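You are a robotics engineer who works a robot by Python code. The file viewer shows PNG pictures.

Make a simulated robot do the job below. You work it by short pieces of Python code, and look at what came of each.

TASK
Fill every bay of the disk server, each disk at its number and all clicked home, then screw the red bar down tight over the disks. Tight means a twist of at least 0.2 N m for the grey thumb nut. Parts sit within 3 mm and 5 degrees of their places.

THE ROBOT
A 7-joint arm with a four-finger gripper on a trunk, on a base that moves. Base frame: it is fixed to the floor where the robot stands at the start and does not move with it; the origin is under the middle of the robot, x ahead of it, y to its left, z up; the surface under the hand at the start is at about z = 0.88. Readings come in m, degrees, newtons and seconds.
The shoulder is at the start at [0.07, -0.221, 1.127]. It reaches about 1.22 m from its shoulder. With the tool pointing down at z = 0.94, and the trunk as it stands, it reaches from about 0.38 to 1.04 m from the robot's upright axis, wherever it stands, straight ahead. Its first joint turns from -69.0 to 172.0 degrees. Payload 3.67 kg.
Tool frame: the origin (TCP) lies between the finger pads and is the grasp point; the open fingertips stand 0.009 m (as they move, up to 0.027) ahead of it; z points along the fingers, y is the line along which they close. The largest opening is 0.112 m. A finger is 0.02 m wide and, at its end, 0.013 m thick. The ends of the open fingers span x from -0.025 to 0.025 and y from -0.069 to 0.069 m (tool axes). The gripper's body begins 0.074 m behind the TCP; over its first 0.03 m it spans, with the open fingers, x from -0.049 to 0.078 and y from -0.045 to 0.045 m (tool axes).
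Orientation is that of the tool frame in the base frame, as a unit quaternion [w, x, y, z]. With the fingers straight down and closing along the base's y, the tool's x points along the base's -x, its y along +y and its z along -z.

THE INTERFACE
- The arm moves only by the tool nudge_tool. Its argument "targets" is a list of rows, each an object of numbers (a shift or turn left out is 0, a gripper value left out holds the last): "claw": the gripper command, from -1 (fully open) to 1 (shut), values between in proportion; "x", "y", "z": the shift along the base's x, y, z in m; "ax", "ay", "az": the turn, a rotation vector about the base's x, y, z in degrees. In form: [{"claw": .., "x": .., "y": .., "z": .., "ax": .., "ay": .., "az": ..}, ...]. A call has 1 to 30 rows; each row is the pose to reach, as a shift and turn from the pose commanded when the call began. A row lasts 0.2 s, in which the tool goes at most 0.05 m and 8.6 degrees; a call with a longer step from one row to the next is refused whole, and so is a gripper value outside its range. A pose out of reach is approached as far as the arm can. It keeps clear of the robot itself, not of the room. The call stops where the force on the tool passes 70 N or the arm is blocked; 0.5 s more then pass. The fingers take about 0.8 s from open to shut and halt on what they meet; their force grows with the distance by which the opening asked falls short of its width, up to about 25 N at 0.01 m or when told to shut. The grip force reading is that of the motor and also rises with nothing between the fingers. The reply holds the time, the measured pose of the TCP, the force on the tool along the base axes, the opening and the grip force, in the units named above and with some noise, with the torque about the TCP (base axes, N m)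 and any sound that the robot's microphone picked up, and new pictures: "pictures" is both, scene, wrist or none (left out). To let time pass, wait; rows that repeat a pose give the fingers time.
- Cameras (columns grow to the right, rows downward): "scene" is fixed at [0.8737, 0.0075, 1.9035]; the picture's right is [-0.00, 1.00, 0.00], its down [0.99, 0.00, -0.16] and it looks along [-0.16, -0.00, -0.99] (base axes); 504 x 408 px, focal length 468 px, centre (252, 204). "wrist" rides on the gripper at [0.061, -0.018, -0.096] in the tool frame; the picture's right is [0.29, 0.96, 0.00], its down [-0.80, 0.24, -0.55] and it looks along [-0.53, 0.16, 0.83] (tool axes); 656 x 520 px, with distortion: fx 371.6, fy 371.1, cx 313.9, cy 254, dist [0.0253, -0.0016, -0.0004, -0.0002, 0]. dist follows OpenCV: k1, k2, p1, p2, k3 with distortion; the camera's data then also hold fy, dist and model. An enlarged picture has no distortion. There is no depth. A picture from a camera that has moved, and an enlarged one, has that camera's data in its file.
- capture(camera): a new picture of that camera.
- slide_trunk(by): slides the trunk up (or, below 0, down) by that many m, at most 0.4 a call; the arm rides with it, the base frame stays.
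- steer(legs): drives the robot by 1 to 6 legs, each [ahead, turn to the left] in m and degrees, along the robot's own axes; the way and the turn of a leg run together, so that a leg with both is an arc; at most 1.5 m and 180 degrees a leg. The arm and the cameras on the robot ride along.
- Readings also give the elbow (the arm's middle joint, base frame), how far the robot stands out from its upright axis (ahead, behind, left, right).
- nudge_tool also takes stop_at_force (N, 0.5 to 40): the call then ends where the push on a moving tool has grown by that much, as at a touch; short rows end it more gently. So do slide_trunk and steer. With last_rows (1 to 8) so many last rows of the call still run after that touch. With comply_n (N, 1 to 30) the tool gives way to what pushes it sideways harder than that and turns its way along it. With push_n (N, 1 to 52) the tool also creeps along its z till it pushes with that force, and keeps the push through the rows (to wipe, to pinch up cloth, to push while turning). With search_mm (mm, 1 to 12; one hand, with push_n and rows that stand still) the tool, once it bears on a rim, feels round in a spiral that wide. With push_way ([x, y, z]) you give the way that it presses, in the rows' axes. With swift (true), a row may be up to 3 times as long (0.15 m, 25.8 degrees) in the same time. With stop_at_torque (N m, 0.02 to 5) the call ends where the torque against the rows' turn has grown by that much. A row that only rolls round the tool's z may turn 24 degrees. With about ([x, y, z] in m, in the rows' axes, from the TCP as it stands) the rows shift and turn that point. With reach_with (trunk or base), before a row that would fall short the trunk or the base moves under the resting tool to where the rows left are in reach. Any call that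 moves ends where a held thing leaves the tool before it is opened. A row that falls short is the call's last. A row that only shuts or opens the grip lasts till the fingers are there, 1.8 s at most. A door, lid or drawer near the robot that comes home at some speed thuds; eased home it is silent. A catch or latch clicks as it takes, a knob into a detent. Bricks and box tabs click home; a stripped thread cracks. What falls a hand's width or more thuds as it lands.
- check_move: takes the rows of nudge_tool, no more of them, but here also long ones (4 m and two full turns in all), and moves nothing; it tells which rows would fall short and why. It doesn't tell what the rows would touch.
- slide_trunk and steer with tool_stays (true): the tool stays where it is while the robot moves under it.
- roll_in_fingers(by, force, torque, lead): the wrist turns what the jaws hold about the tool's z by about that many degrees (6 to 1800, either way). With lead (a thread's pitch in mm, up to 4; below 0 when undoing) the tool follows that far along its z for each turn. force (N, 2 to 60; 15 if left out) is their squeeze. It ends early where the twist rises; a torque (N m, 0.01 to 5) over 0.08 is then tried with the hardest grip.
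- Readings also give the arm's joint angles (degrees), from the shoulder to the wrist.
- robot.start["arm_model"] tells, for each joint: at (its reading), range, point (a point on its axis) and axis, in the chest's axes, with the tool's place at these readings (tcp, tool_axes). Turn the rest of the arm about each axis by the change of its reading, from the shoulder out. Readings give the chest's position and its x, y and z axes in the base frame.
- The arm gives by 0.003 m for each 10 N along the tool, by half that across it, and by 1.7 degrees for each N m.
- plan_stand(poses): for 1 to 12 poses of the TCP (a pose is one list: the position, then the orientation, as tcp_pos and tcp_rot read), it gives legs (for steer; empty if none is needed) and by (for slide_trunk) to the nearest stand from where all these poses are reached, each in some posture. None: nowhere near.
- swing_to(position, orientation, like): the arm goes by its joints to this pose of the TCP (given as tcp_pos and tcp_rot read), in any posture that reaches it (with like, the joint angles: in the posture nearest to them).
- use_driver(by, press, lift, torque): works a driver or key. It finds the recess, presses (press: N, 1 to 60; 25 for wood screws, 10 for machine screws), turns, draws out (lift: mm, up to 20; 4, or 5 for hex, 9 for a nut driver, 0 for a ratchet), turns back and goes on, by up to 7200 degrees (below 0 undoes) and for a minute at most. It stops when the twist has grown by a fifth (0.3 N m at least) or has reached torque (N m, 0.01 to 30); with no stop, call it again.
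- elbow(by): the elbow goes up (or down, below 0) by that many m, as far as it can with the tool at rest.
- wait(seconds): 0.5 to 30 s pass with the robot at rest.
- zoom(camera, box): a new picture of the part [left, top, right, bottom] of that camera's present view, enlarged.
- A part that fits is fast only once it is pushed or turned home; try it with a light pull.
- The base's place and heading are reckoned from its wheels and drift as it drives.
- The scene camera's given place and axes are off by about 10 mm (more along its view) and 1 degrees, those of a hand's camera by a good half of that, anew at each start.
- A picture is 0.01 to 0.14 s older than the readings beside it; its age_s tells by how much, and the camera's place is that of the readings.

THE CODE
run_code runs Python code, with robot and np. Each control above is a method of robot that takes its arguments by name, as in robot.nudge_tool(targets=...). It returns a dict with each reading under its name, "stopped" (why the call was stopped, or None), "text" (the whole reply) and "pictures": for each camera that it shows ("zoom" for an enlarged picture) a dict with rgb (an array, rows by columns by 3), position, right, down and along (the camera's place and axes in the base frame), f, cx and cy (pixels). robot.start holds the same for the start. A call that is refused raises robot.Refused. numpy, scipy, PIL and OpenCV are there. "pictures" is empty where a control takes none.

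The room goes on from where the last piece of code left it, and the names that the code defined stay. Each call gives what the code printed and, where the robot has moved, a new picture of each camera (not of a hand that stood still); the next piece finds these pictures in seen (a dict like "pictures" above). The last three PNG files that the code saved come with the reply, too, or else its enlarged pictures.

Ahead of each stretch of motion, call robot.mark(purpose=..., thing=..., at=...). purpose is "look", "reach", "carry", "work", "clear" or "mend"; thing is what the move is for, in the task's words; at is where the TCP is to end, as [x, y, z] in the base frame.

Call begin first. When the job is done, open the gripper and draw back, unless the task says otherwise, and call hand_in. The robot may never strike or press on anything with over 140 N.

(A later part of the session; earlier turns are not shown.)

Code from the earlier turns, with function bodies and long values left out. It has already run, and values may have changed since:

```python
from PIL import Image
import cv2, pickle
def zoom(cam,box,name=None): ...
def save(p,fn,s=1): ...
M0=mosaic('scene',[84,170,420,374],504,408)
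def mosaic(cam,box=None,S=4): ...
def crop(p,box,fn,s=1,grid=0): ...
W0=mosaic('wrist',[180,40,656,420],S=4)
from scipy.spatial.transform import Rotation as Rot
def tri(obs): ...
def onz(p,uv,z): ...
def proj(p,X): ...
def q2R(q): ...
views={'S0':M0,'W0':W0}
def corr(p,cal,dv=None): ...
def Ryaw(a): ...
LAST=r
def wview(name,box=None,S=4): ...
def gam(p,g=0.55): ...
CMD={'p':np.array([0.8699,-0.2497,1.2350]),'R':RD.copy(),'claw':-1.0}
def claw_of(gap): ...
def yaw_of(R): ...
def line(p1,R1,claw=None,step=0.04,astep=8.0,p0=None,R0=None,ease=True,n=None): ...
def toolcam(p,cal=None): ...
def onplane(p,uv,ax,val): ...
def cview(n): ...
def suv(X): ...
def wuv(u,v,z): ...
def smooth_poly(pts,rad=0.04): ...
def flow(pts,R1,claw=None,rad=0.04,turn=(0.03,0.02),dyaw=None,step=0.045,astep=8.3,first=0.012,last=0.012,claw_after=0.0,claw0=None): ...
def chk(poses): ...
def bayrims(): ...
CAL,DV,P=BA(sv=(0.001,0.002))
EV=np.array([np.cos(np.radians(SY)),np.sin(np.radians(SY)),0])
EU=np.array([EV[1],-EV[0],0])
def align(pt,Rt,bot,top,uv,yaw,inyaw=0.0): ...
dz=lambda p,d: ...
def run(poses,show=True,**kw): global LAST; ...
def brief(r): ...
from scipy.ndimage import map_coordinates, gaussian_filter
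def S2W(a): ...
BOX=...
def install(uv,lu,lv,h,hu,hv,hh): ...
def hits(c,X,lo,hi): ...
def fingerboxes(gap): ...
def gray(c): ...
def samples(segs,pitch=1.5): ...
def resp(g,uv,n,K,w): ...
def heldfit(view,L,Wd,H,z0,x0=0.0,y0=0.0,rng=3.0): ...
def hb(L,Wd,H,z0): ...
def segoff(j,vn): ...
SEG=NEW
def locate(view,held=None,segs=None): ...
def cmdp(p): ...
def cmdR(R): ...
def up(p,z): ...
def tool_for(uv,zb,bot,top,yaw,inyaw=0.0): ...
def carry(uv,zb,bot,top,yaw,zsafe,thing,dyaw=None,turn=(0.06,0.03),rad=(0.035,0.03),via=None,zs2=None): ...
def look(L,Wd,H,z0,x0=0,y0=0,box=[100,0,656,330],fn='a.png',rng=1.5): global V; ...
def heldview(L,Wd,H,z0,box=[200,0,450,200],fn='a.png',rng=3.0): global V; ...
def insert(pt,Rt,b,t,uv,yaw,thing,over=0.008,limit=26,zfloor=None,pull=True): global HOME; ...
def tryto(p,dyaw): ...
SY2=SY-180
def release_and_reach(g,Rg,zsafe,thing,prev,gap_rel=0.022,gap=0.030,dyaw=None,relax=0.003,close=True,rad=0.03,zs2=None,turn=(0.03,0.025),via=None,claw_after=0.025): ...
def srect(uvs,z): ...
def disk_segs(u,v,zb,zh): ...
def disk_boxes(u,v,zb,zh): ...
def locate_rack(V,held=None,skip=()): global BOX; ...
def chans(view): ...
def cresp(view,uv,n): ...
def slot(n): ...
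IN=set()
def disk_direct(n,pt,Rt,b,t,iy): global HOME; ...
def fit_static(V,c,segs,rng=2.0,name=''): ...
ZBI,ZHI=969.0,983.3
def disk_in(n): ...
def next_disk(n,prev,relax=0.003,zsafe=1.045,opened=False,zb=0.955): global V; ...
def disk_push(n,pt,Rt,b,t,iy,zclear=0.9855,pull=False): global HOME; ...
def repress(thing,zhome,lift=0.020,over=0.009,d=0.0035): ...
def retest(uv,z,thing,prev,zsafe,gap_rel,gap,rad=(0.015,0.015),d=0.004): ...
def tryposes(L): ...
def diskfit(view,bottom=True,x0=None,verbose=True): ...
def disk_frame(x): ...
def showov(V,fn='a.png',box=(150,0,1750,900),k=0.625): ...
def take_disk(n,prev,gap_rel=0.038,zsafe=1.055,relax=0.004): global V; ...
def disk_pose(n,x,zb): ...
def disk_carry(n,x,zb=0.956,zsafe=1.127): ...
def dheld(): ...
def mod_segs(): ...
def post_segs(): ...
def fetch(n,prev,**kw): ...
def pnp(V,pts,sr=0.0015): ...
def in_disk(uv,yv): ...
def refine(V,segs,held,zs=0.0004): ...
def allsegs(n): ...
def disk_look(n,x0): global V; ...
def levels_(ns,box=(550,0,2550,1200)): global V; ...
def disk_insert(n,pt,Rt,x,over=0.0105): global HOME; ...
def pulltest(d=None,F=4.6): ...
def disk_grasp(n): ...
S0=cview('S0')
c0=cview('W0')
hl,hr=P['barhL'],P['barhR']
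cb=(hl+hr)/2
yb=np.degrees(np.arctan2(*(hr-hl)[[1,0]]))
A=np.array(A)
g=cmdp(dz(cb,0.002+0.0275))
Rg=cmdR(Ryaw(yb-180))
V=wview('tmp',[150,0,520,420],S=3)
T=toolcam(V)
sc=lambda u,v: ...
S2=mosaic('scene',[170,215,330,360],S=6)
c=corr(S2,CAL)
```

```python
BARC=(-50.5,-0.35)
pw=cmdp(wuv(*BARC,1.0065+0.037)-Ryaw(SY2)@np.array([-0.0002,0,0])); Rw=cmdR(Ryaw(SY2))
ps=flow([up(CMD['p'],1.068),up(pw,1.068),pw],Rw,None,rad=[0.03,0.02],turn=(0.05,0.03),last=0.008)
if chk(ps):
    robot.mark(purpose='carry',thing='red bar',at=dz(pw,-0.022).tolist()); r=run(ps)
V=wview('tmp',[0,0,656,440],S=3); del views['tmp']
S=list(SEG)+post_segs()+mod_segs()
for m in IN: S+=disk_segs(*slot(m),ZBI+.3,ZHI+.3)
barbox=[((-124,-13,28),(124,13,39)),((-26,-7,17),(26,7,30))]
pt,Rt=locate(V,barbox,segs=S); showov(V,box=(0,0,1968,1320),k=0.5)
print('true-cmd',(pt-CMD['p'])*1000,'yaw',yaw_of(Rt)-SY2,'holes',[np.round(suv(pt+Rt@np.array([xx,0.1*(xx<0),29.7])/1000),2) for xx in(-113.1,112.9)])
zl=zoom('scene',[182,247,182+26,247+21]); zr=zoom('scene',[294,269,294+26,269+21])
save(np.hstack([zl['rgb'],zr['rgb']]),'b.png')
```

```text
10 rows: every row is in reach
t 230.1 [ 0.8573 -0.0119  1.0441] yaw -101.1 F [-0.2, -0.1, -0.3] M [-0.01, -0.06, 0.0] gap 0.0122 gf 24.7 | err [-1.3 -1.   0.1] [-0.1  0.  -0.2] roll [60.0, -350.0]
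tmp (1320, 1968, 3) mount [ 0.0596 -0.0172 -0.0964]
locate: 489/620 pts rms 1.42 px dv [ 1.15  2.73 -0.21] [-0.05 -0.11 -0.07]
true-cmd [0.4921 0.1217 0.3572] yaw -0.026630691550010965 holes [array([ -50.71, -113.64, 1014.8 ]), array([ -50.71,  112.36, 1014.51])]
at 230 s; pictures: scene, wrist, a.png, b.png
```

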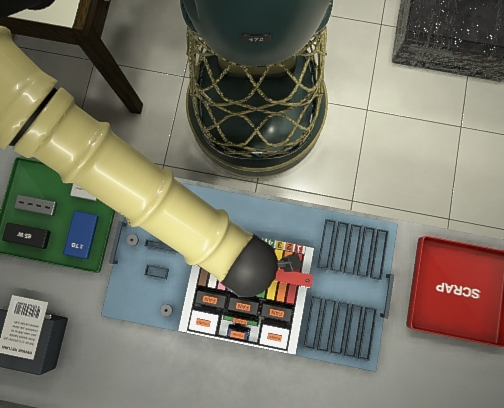

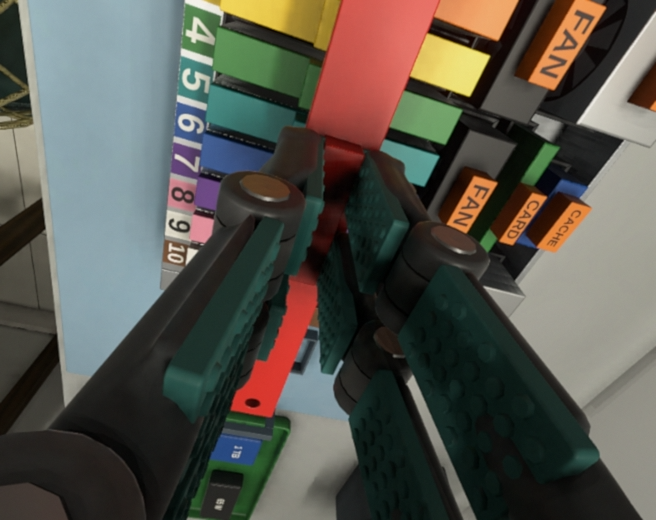

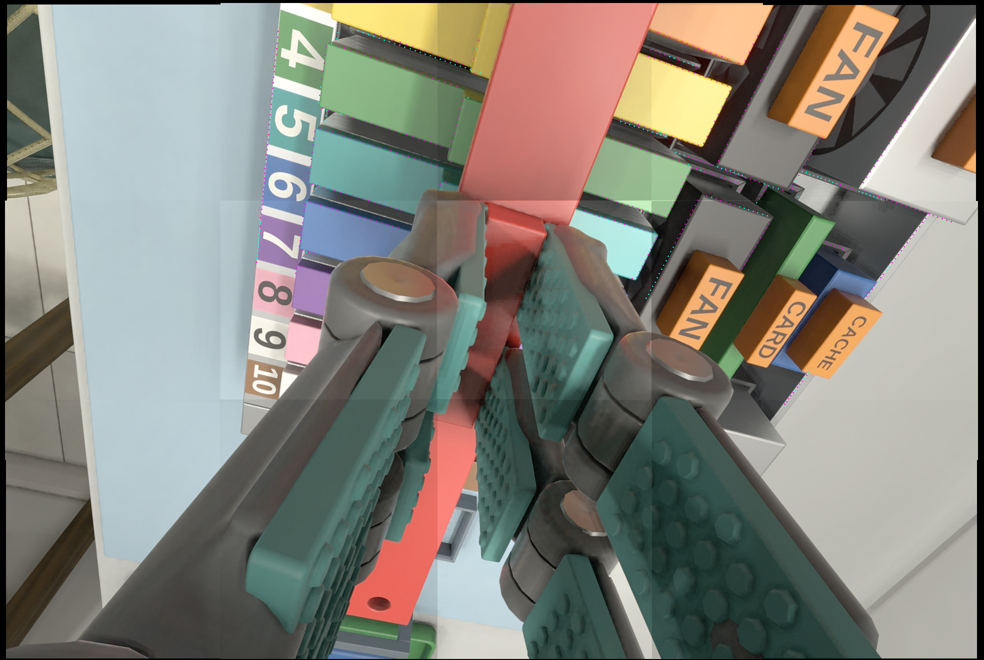

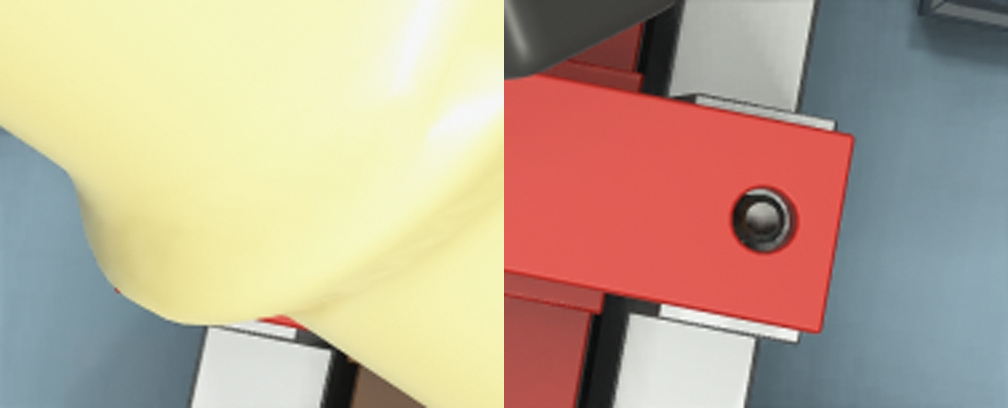

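```python
pa=CMD['p']+EV*0.0009+EU*0.0001; Ra=CMD['R'].copy(); zb=(pt+Rt@np.array([0,0,0.037]))[2]; HOME=dz(pa,0.9842-zb); print(HOME)
p1=dz(pa,-0.002)
robot.mark(purpose='carry',thing='red bar',at=HOME.tolist())
r=run([(p1,Ra,None)]+line(dz(HOME,-0.004),Ra,None,p0=p1,R0=Ra,step=0.003,ease=False),stop_at_force=9)
zr=zoom('scene',[294,269,294+26,269+21]); zw=zoom('wrist',[190,340,190+130,340+103]); save(np.hstack([cv2.resize(zw['rgb'],(514,408)),zr['rgb']]),'b.png')
```

```text
[ 0.8589 -0.01    1.0208]
t 232.5 [ 0.8597 -0.0127  1.0254] yaw -101.0 F [-0.2, 0.7, 0.3] M [0.0, 0.04, 0.04] gap 0.0122 gf 24.2 | err [ 0.8 -2.7 -0.8] [ 0.2  0.1 -0.1] roll [60.0, -350.0] | stopped in row 9: force
at 233 s; pictures: scene, wrist, b.png
```

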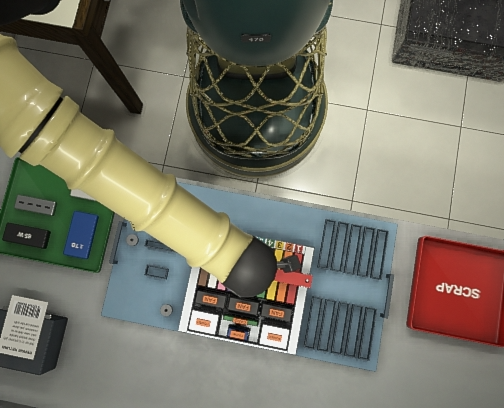

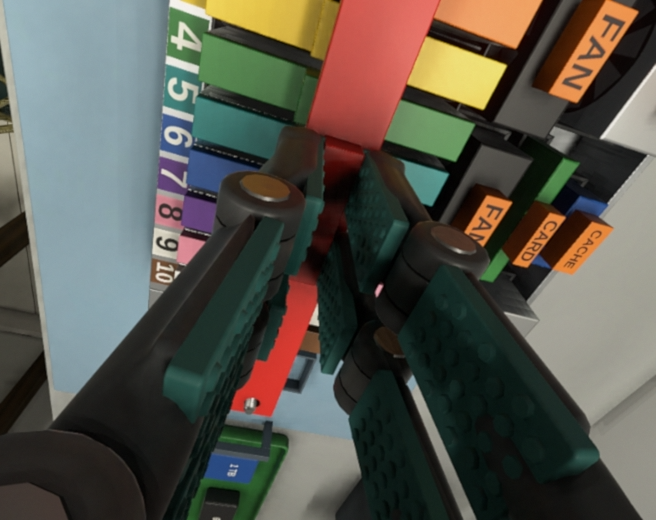

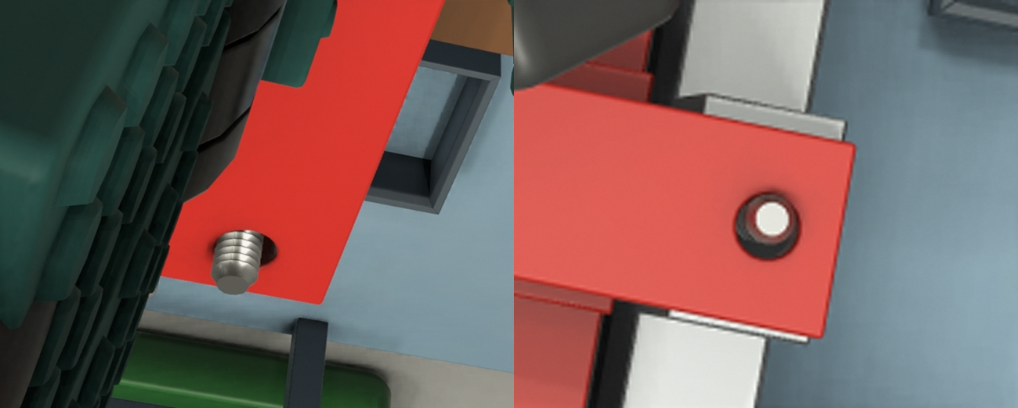

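```python
pa=CMD['p']-EU*0.0009; Ra=CMD['R'].copy()
r=run([(dz(pa,0.0005),Ra,None)]+line(up(pa,1.0175),Ra,None,p0=dz(pa,0.0005),R0=Ra,step=0.002,ease=False),stop_at_force=12)
zr=zoom('scene',[294,269,294+26,269+21]); zw=zoom('wrist',[190,340,190+130,340+103]); save(np.hstack([cv2.resize(zw['rgb'],(514,408)),zr['rgb']]),'b.png')
```

```text
t 233.9 [ 0.857  -0.0113  1.0216] yaw -101.0 F [-0.1, 0.1, 9.9] M [0.29, 0.07, 0.07] gap 0.0122 gf 24.6 | err [-1.  -1.4  4.1] [ 0.2  0.1 -0.1] roll [60.0, -350.0]
at 234 s; pictures: scene, wrist, b.png
```

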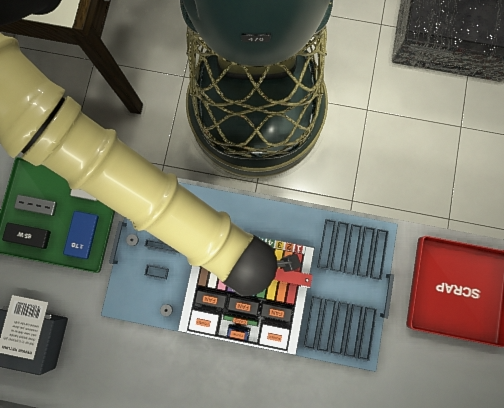

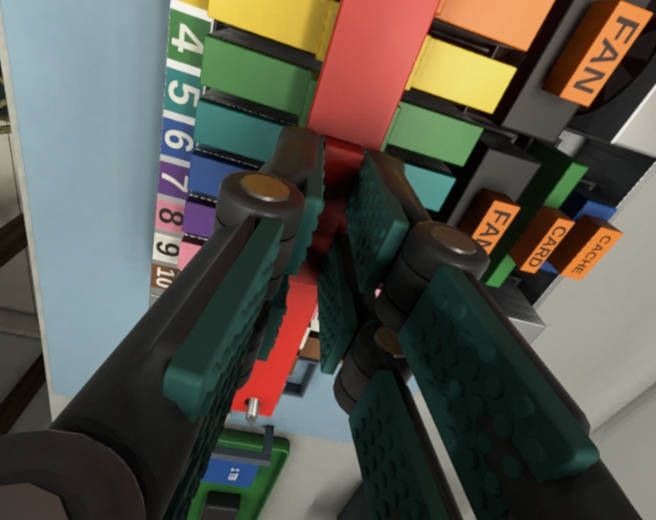

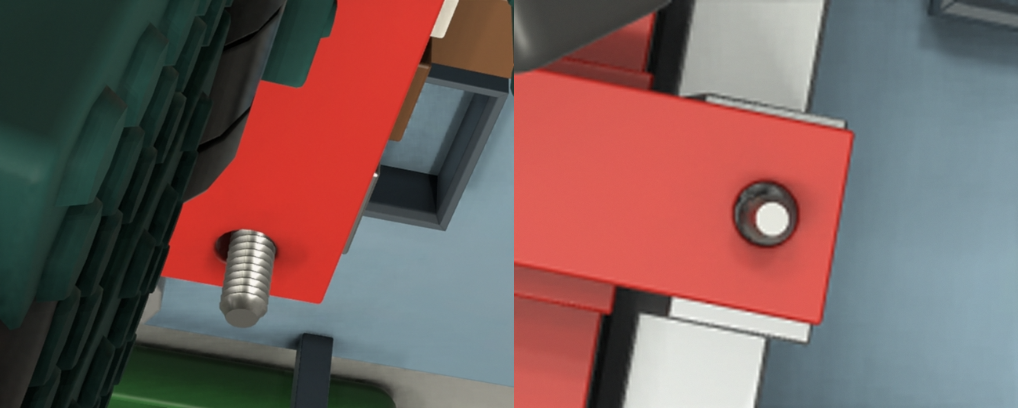

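```python
for a,b_ in zip([(210,307),(232,311),(172,563),(150,559)],[(298,355),(323,363),(200,647),(175,637)]):
    X,e=tri([(S0,a),(c0,b_)]); print('tray handle',np.round(suv(X),1),round(e[0]*1000,2))
crop(M0,[240,370,340,470],'a.png',s=4); a1=np.array(Image.open('a.png')); crop(M0,[445,790,545,890],'a.png',s=4); a2=np.array(Image.open('a.png'))
zw=zoom('wrist',[225,385,225+60,385+48]); save(np.hstack([a1,a2,cv2.resize(zw['rgb'],(500,400))]),'a.png')
zw['kind']='wrist'; cz=corr(zw,CAL)
zs=np.arange(990,1002,0.02); col=[]
for z in zs:
    uv=proj(cz,S2W([-50.0,-113.4+2.7,z])); col.append(map_coordinates(zw['rgb'].mean(2),[[uv[1]],[uv[0]]],order=1)[0])
col=np.array(col); col-=gaussian_filter(col,60)
per=np.arange(0.7,2.2,0.01); pw_=[abs((col*np.exp(2j*np.pi*zs/p)).sum()) for p in per]; print('pitch',per[np.argmax(pw_)])
```

```text
tray handle [ -97.9 -298.6  928.6] 0.21
tray handle [ -98.1 -291.9  924.8] 0.48
tray handle [  -6.5 -291.2  926.1] 0.34
tray handle [  -6.5 -298.9  926.9] 0.21
pitch 0.9900000000000002
at 234 s; pictures: a.png
```

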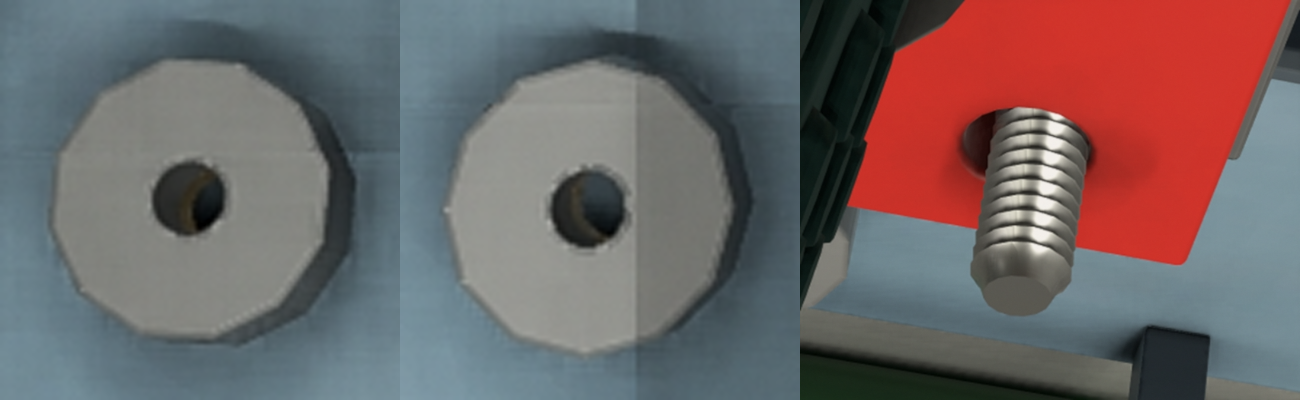

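```python
NB=P['nutB'].copy(); NA=P['nutA'].copy()
BOX.append(((-62.5,-122,984),(-38.5,122,990.2))); BOX.append(((-56.3,-25,990),(-44.7,25,1001.2)))
g=cmdp(up(NB,0.9228)); Rg=cmdR(Ryaw(-107.3))
r=release_and_reach(g,Rg,1.05,'grey thumb nut','red bar',gap_rel=0.022,gap=0.038,relax=-0.004,rad=[0.02,0.035],claw_after=0.04,turn=(0.04,0.07))
V=wview('tmp',[150,0,520,400],S=3); del views['tmp']; crop(gam(V,0.7),[200,250,900,1200],'a.png',grid=100)
```

```text
10 rows: every row is in reach
t 237.5 [ 0.9431 -0.1943  0.9224] yaw -107.4 F [-0.1, 0.0, -0.3] M [-0.01, -0.03, -0.01] gap 0.022 gf 24.6 | err [-0.3 -2.  -0.9] [-0.2  0.  -0.3] mean force: [0.13, 0.5, -0.46] | roll [80.0, -330.0]
tmp (1200, 1110, 3) mount [ 0.0634 -0.0166 -0.0955]
at 238 s; pictures: scene, wrist, a.png
```

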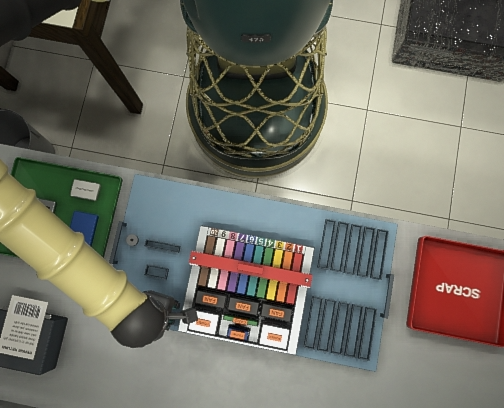

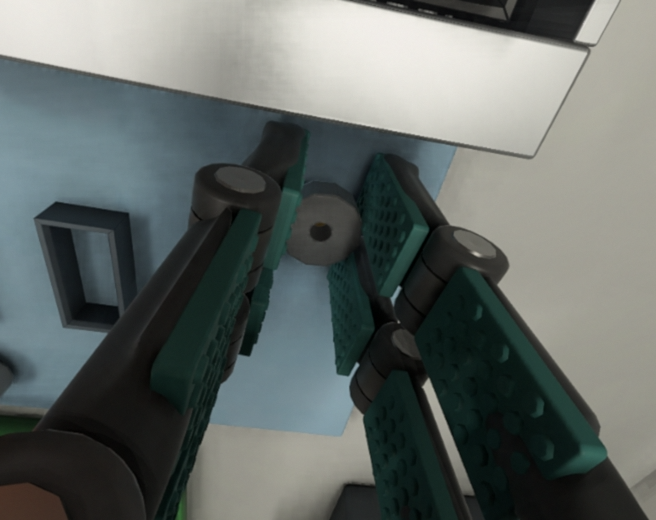

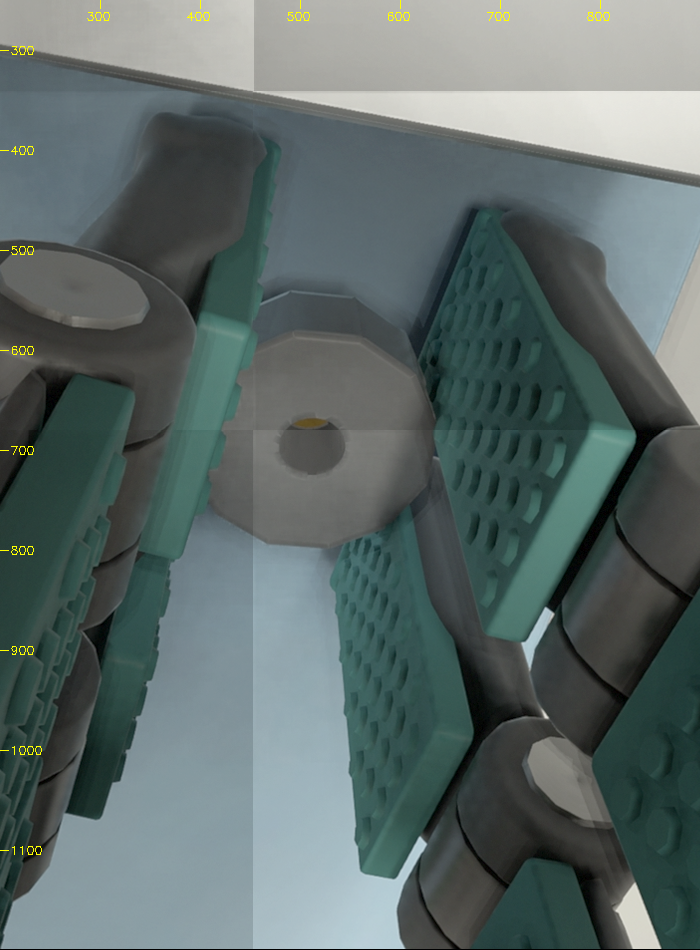

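```python
T=toolcam(V); sc=lambda u,v:(200+u,250+v)
for zt in (16.5,17.5,18.5):
    f=lambda uv,z=zt:np.round(onplane(T,sc(*uv),2,z/1000)*1000,1)
    print(zt,'hole',f((312,445)),'verts',f((292,332)),f((361,336)),f((414,376)),f((436,440)),f((260,538)),f((322,547)),f((382,530)))
print([np.round(onplane(T,sc(*q),2,z/1000)*1000,1) for q,z in(((290,291),30.5),((352,297),30.5))])
STL=(-50.45,-113.45); STR=(-50.55,112.6)
```

```text
16.5 hole [-1.1  0.7 16.5] verts [10.6 -5.1 16.5] [12.2  1.6 16.5] [ 9.6  8.1 16.5] [ 3.2 12.9 16.5] [-14.1  -1.3  16.5] [-13.3   5.7  16.5] [-9.2 11.3 16.5]
17.5 hole [-1.7  0.9 17.5] verts [10.2 -4.9 17.5] [11.7  1.8 17.5] [ 9.1  8.4 17.5] [ 2.7 13.2 17.5] [-14.8  -1.1  17.5] [-14.    5.9  17.5] [-9.8 11.6 17.5]
18.5 hole [-2.2  1.1 18.5] verts [ 9.7 -4.8 18.5] [11.3  2.  18.5] [ 8.7  8.6 18.5] [ 2.2 13.5 18.5] [-15.5  -0.9  18.5] [-14.7   6.1  18.5] [-10.5  11.9  18.5]
[array([ 9.1, -4.8, 30.5]), array([10.4,  1.9, 30.5])]
at 238 s; pictures: none, as the robot has not moved
```

```python
from scipy.optimize import minimize
def gonfit(view,cam,cx,cy,z,R,phi,free=(0,1,3,4),mask=None,fn=None,rng=1.5):
    def pts(x):
        a=np.radians(x[4]+30*np.arange(13)); Vx=np.stack([x[0]+x[3]*np.cos(a),x[1]+x[3]*np.sin(a),np.full(13,x[2])],1)
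        t=np.linspace(0.15,0.85,6)[:,None,None]; Q=(Vx[:-1]*(1-t)+Vx[1:]*t).reshape(-1,3); D=np.tile(Vx[1:]-Vx[:-1],(6,1))
        return Q/1000,D/1000
    x0=np.array([cx,cy,z,R,phi],float)
    def score(x):
        Q,D=pts(x); uv=proj(cam,Q); t2=proj(cam,Q+0.05*D)-uv; n=np.stack([-t2[:,1],t2[:,0]],1); n/=np.linalg.norm(n,axis=1)[:,None]
        r=np.clip(cresp(view,uv,n),0,0.25)
        return r[mask(Q*1000)].mean() if mask else r.mean()
    best=[]
    for a in np.arange(-rng,rng+.01,0.3):
        for b in np.arange(-rng,rng+.01,0.3):
            for ph in np.arange(0,30,5): y=x0+[a,b,0,0,ph]; best.append((score(y),tuple(y)))
    best.sort(reverse=True); res=[]; free=list(free); s_=np.array([1,1,2,0.6,8.])[free]
    for _,y in best[:8]:
        y=np.array(y)
        def f(w): u=y.copy(); u[free]+=w*s_; return -score(u)
        s=minimize(f,np.zeros(len(free)),method='Nelder-Mead',options=dict(initial_simplex=np.vstack([np.zeros(len(free)),0.4*np.eye(len(free))]),xatol=.01,fatol=1e-5)); u=y.copy(); u[free]+=s.x*s_; res.append((s.fun,tuple(u)))
    x=np.array(min(res)[1]); x[4]%=30
    if fn:
        uv=proj(cam,pts(x)[0]); c=uv.mean(0).astype(int); h=int(np.ptp(uv,axis=0).max()*0.75); k=400/(2*h)
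        a=cv2.resize(gam(view,0.7)['rgb'][c[1]-h:c[1]+h,c[0]-h:c[0]+h],(400,400),interpolation=cv2.INTER_CUBIC)
        for q in uv: cv2.circle(a,(int((q[0]-c[0]+h)*k),int((q[1]-c[1]+h)*k)),1,(0,255,0),-1)
        save(a,fn)
    return x,-min(res)[0]
for N in (NB,NA): print(gonfit(M0,S0,N[0]*1000,N[1]*1000,905.4,13.2,0))
xn,s_=gonfit(V,toolcam(V),-1,0.3,16.5,13.0,0,free=(0,1,3,4),mask=lambda Q:Q[:,1]>-9,fn='a.png'); print(xn,s_)
```

```text
(array([ 944.1731, -191.2596,  905.4   ,   13.0857,    0.8323]), np.float64(0.24040892720222473))
(array([ 793.8768, -270.1161,  905.4   ,   13.0595,   13.4327]), np.float64(0.23328477144241333))
[-1.2076  0.5221 16.5    13.5322  3.8653] 0.19472189247608185
at 238 s; pictures: a.png
```

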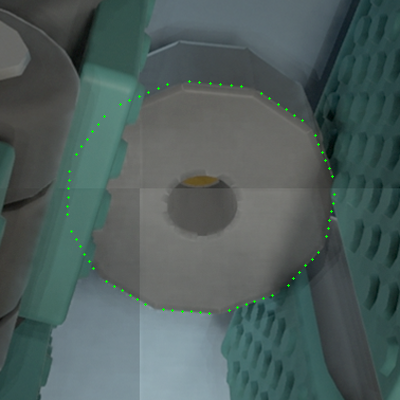

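```python
BP=np.array([0.0010,-0.0003,-0.0003]); BR=np.radians([0.0,0.0,-0.2])
YN=72.7; NUT=np.array([-0.4,0.1,30.0])/1000
pw=cmdp(wuv(*STL,1.007)-Ryaw(YN)@NUT); Rw=cmdR(Ryaw(YN))
ps=flow([up(CMD['p'],1.058),up(pw,1.058),pw],Rw,None,rad=[0.035,0.015],turn=(0.08,0.012),dyaw=180,last=0.008)
if chk(ps):
    robot.mark(purpose='carry',thing='grey thumb nut',at=dz(pw,-0.007).tolist()); r=run(ps)
def bar_segs():
    S=[((BARC[0]+s*12,-120,990.2),(BARC[0]+s*12,120,990.2),'a',(1,0,0)) for s in(-1,1)]
    return S
def srv_segs():
    S=list(SEG)+mod_segs()
    for m in IN: S+=disk_segs(*slot(m),ZBI+.3,ZHI+.3)
    return S
nutbox=[((-14,-14,13),(14,14,31))]
V=wview('tmp',[0,0,656,440],S=3); del views['tmp']
pt,Rt=locate(V,nutbox,segs=srv_segs()+post_segs()); showov(V,box=(0,0,1968,1320),k=0.55)
print('true-cmd',(pt-CMD['p'])*1000,'tilt',np.degrees(Rot.from_matrix(Rt@Ryaw(yaw_of(Rt)).T).as_rotvec()),'nut',suv(pt+Rt@NUT),STL)
```

```text
26 rows: every row is in reach
t 243.2 [ 0.8376 -0.1225  1.0375] yaw 72.6 F [0.7, 1.6, 0.5] M [-0.01, -0.02, 0.0] gap 0.022 gf 25.4 | err [ 0.9 -0.7  0.2] [-0.2 -0.1 -0.3] roll [250.0, -170.0]
tmp (1320, 1968, 3) mount [ 0.0604 -0.0186 -0.0959]
locate: 316/371 pts rms 0.99 px dv [-0.86 -0.02 -1.02] [-0.04 -0.01  0.  ]
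true-cmd [ 1.0536  0.0403 -0.6735] tilt [ 0.0021 -0.2495  0.0002] nut [ -50.334  -113.0794 1006.6269] (-50.45, -113.45)
at 243 s; pictures: scene, wrist, a.png
```

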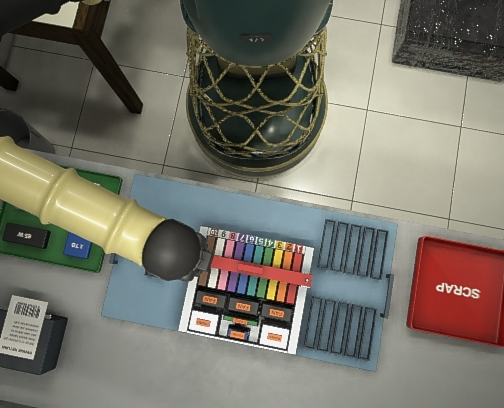

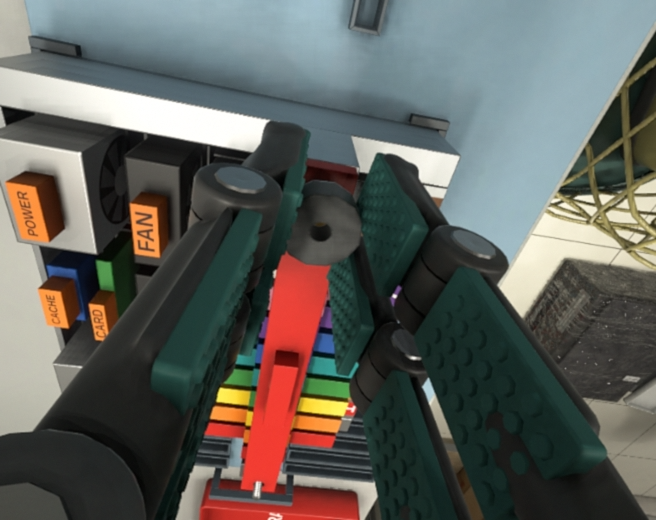

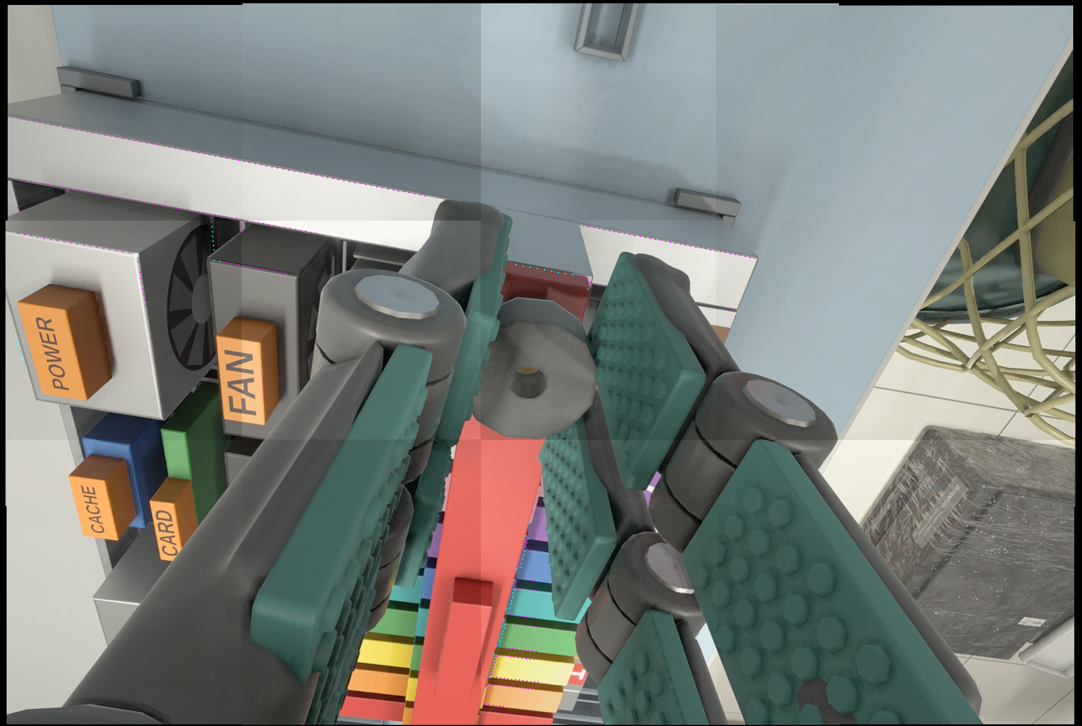

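```python
pa=CMD['p']+wuv(*STL,0)-(pt+Rt@NUT)*[1,1,0]; Ra=Ryaw(yaw_of(Rt))@Rt.T@CMD['R']
robot.mark(purpose='carry',thing='grey thumb nut',at=dz(pa,-0.008).tolist())
r=run([(dz(pa,-0.002),Ra,None)]+line(dz(pa,-0.016),Ra,None,p0=dz(pa,-0.002),R0=Ra,step=0.0015,ease=False),stop_at_force=4)
zw=zoom('wrist',[260,160,260+130,160+103]); save(gam(zw,0.7),'a.png')
```

```text
t 245.7 [ 0.8359 -0.1219  1.0239] yaw 72.6 F [-0.7, 3.1, 0.6] M [0.07, 0.04, -0.02] gap 0.0213 gf 24.6 | err [-0.6  0.2 -0.8] [-0.1  0.1 -0.3] roll [250.0, -170.0] | stopped in row 10: force
at 246 s; pictures: scene, wrist, a.png
```

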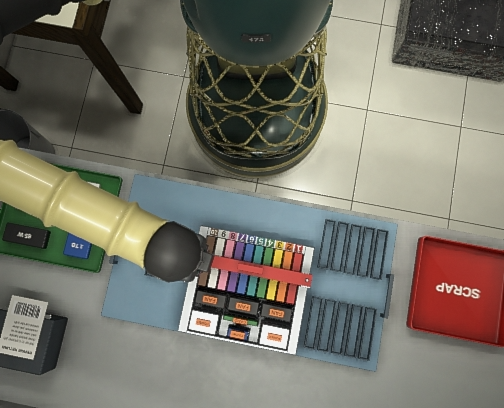

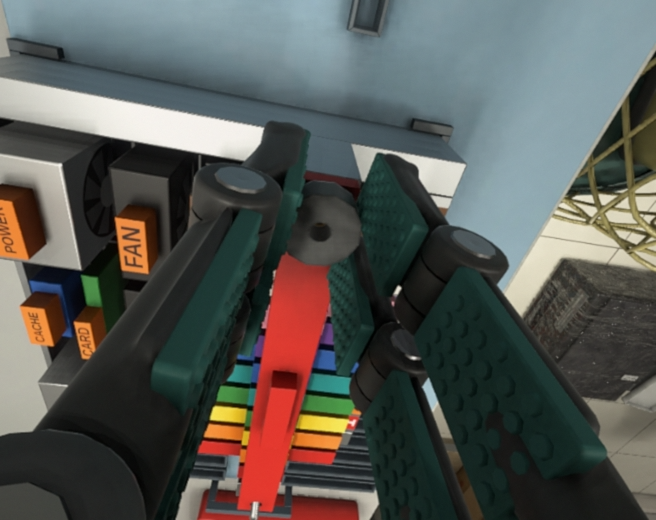

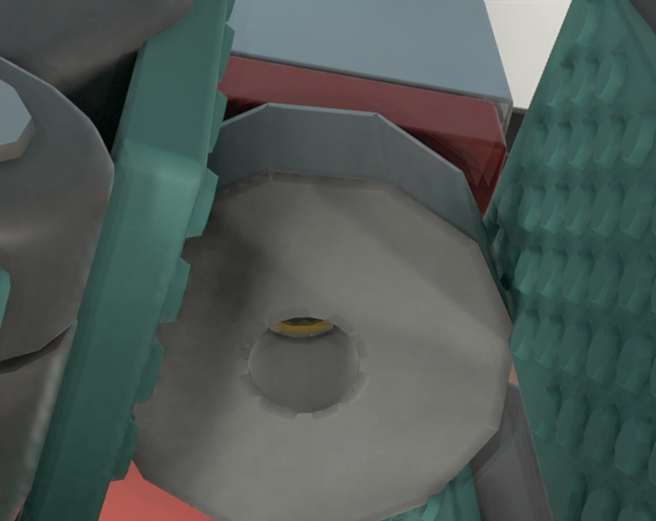

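```python
def rollR(R,a): return R@Rot.from_euler('z',a,degrees=True).as_matrix()
p=CMD['p']+[-0.0001,0.0007,0]; R0=CMD['R'].copy(); keep=p.copy()
robot.mark(purpose='work',thing='grey thumb nut',at=p.tolist())
ps=[(p,R0,None)]+[(p,rollR(R0,20*i),None) for i in range(1,8)]
r=run(ps,push_n=4,stop_at_torque=0.15); print(r['text'][-400:])
zw=zoom('wrist',[260,160,260+130,160+103]); save(gam(zw,0.7),'a.png')
```

```text
t 248.2 [ 0.8358 -0.1222  1.0234] yaw -67.3 F [3.2, 1.1, 3.6] M [0.2, -0.01, 0.01] gap 0.0213 gf 25.3 | err [0. 0. 0.] [0. 0. 0.] roll [110.0, -310.0]
ngles: [143.5, 25.4, 35.0, 113.9, -48.8, -55.8, 118.5]
elbow: [0.5557, -0.4268, 1.494]
joints allow a turn about the tool's z of: [110.0, -310.0]
trunk travel left (down, up): [-0.575, 0.265]
robot x, y, heading: [0.1826, -0.0001, -0.0]
stands out: [0.725, 0.28, 0.3, 0.518]
chest position: [0.1799, 0.0002, 1.1268]
chest axes: [[1.0, -0.0017, -0.0001], [0.0017, 1.0, 0.0002], [0.0001, -0.0002, 1.0]]
at 248 s; pictures: scene, wrist, a.png
```

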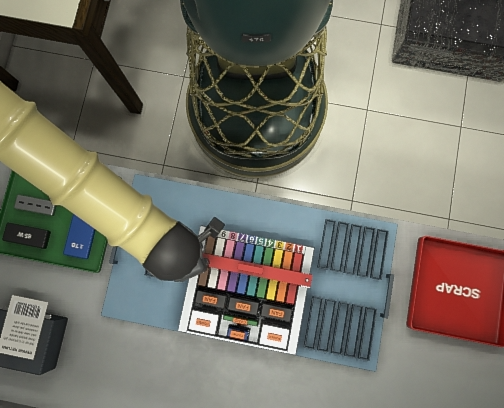

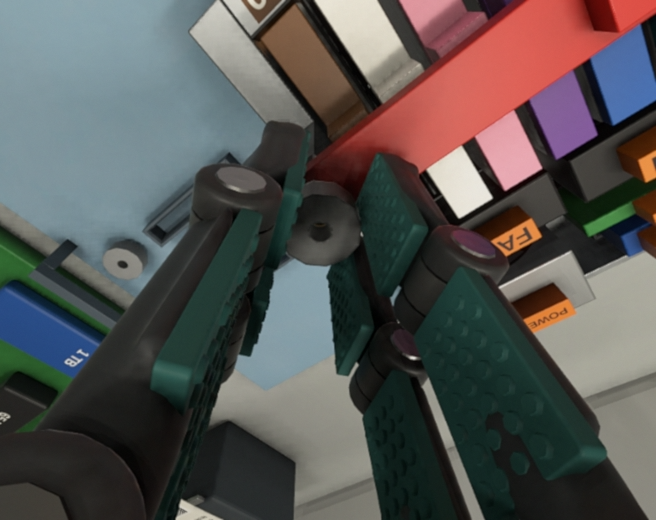

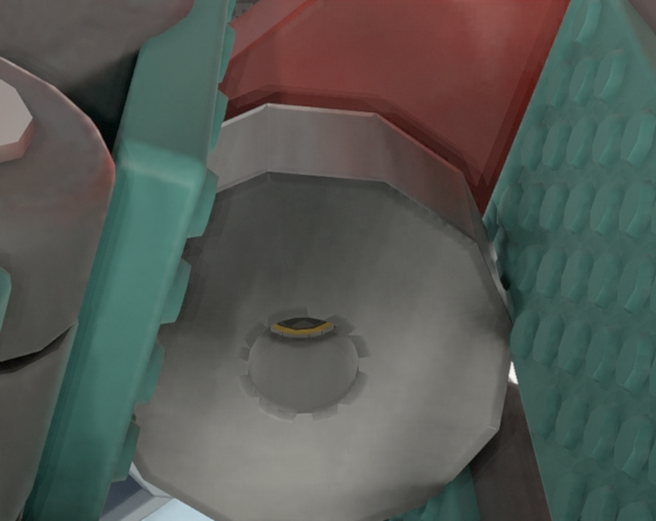

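```python
W8=wview('W8',[0,150,260,400],S=5); del views['W8']; save(W8,'b.png',0.7)
def roll(by,lead=1.0,torque=0.3,force=15):
    global LAST
    r=robot.roll_in_fingers(by=by,force=force,torque=torque,lead=lead); LAST=r
    CMD['p']=np.array(r['tcp_pos']); CMD['R']=q2R(r['tcp_rot']); CMD['claw']=claw_of(r['finger_gap']); brief(r); return r
r=roll(900)
zw=zoom('wrist',[250,140,250+150,140+119]); save(gam(zw,0.7),'a.png')
```

```text
W8 (1250, 1300, 3) mount [ 0.0607 -0.0174 -0.0962]
t 310.1 [ 0.8365 -0.1227  1.0219] yaw -68.0 F [-0.3, -0.9, -0.1] M [0.0, 0.01, -0.03] gap 0.0325 gf 0.0 | err [0. 0. 0.] [0. 0. 0.] mean force: [-0.07, -0.1, -0.4] | fingers rolled: 900.0 | strokes: 7
at 310 s; pictures: scene, wrist, b.png, a.png
```

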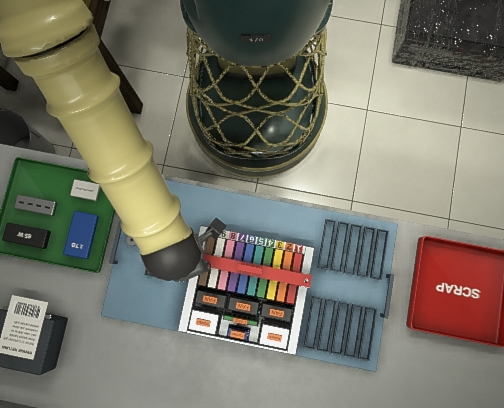

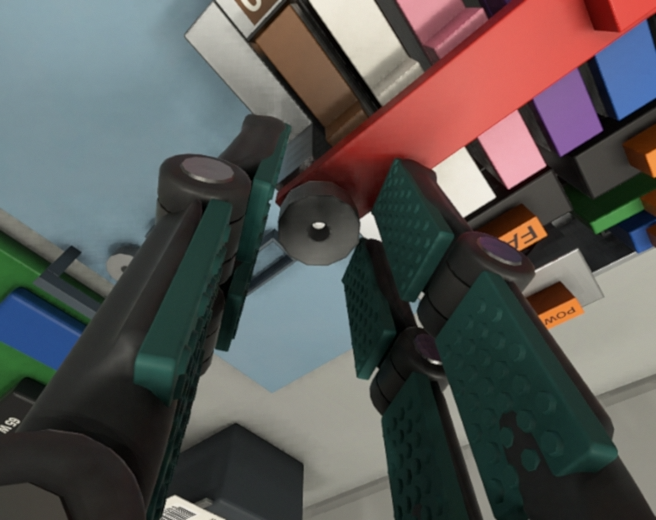

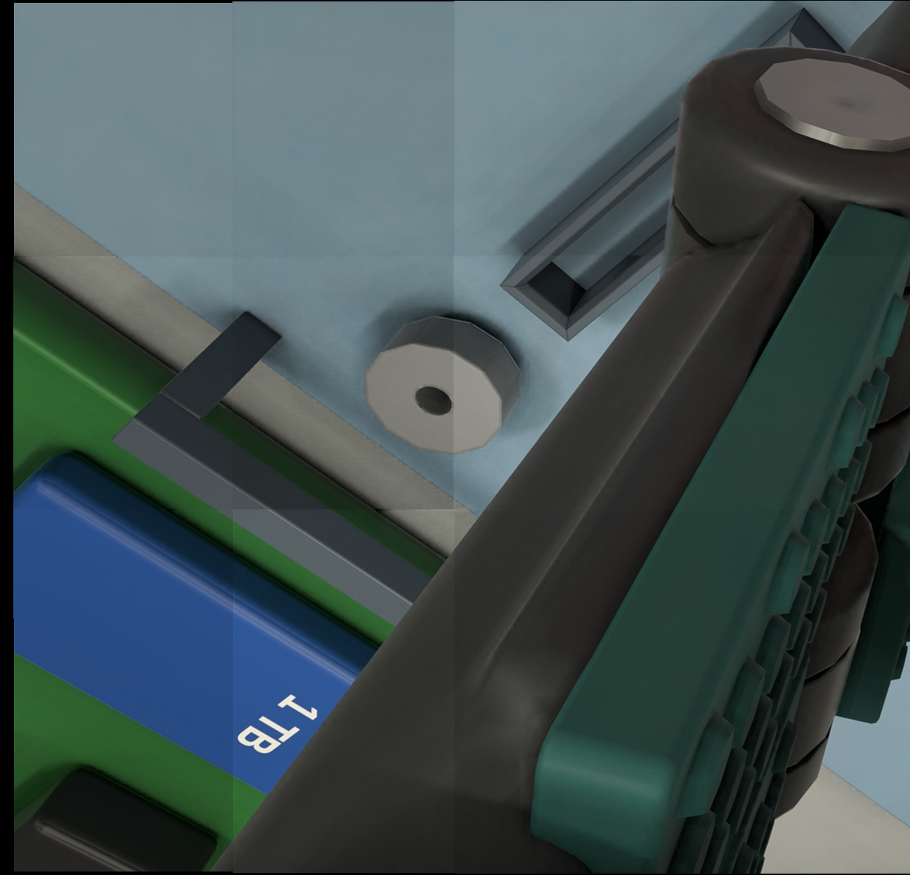

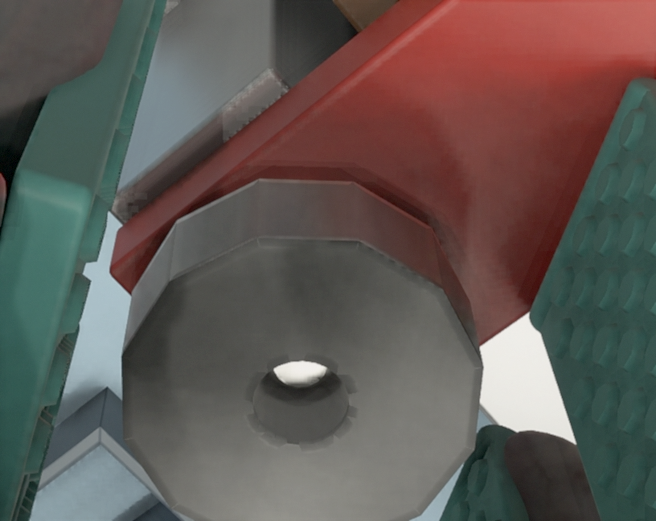

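```python
r=roll(900); print(r['stopped'])
zw=zoom('wrist',[250,140,250+150,140+119]); save(gam(zw,0.7),'a.png')
```

```text
t 344.6 [ 0.8369 -0.1213  1.0212] yaw -79.0 F [-0.8, -1.4, -0.6] M [0.01, -0.01, -0.01] gap 0.0329 gf 0.0 | err [0. 0. 0.] [0. 0. 0.] mean force: [-0.02, -0.28, 0.39] | fingers rolled: 375.0 | strokes: 4 | stopped: the twist at the wrist rose to the torque asked for
the twist at the wrist rose to the torque asked for
at 345 s; pictures: scene, wrist, a.png
```

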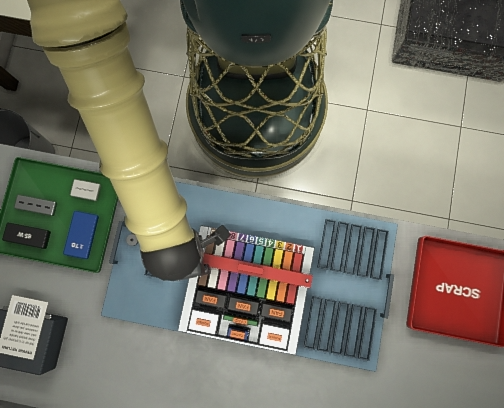

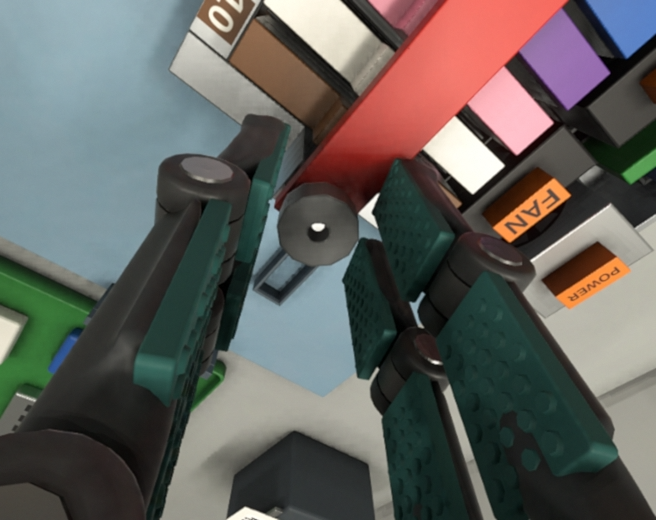

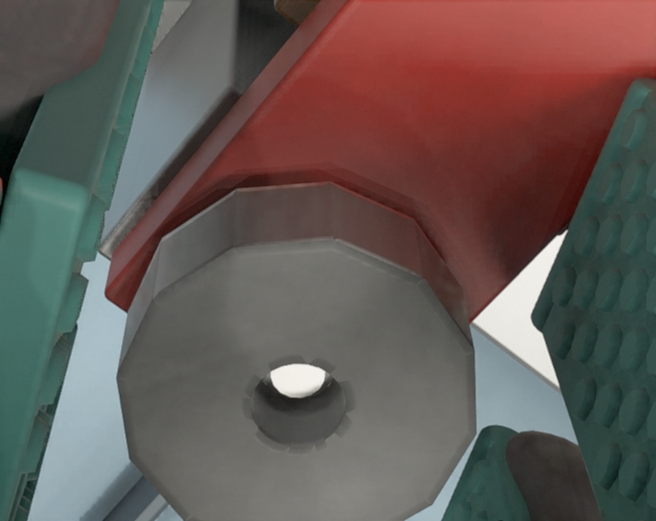

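```python
c8=corr(W8,CAL,np.r_[0.0008,0.0008,0,0,0,0]); k=1/0.7
X,e=tri([(S0,(210,307)),(c8,(113*k,441*k)),(c0,(298,355))]); print('outer corner',suv(X),np.round(e,4)); zt=X[2]
print('inner',[np.round(suv(onz(c8,(a*k,b*k),zt)),1) for a,b in((135,417),(413,604))],'outer',np.round(suv(onz(c8,(395*k,628*k),zt)),1))
X,e=tri([(S0,(287,419.5)),(c8,(433*k,400*k)),(c0,(361.5,487))]); print('nut',suv(X),X,np.round(e,4))
print('card holder end',[np.round(suv(onz(c8,(a*k,b*k),0.904)),1) for a,b in((500,287),(568,341))])
xg,_=gonfit(W8,c8,X[0]*1000,X[1]*1000,X[2]*1000,13.1,0); print(xg)
```

```text
outer corner [ -98.3666 -298.6787  927.1882] [0.0003 0.0013 0.001 ]
inner [array([ -99.8, -290.1,  927.2]), array([ -43.6, -291. ,  927.2])] outer [ -42.  -299.2  927.2]
nut [ -65.0871 -268.362   904.9872] [ 0.7935 -0.2709  0.905 ] [0.0004 0.001  0.0006]
card holder end [array([ -73.2, -238.1,  904. ]), array([ -58., -238.,  904.])]
[ 792.8549 -270.5241  904.9872   12.9225   12.1151]
at 345 s; pictures: none, as the robot has not moved
```

```python
CMD['R']=Ryaw(yaw_of(CMD['R'])) if False else CMD['R']
NA=np.array([0.7935,-0.2706,0.905]); YA=-97.5
BP=np.array([0.0013,0.0012,0.0003])   # the commanded pose is now taken from the readings
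g=cmdp(up(NA,0.9232)+Ryaw(YA)@np.array([0.011,0,0])); Rg=cmdR(Ryaw(YA))
ps=flow([up(CMD['p'],1.05),up(g,1.04),g],Rg,claw_of(0.036),rad=[0.012,0.04],turn=(0.025,0.07),last=0.008)+[(g,Rg,claw_of(0.036)),(g,Rg,1.0)]
if chk(ps):
    robot.mark(purpose='reach',thing='grey thumb nut',at=g.tolist()); r=run(ps)
V=wview('tmp',[150,0,520,400],S=3); del views['tmp']
xn,s_=gonfit(V,toolcam(V),-11,0.3,16.5,13.4,0,free=(0,1,3,4),mask=lambda Q:np.abs(Q[:,1])<10,fn='b.png',rng=3); print(xn,s_)
crop(gam(V,0.7),[100,250,900,1200],'a.png',s=0.8,grid=100)
```

```text
11 rows: every row is in reach
t 347.4 [ 0.7927 -0.2588  0.9226] yaw -97.5 F [0.7, 0.1, 0.4] M [0.02, 0.02, -0.01] gap 0.026 gf 24.9 | err [-0.9  2.1 -0.3] [-0.2 -0.2 -0.2] mean force: [0.48, -0.33, -0.07] | roll [90.0, -320.0]
tmp (1200, 1110, 3) mount [ 0.0596 -0.0171 -0.0965]
[-9.4292 -0.2896 16.5    12.8817 12.8781] 0.18545345962047577
at 347 s; pictures: scene, wrist, b.png, a.png
```

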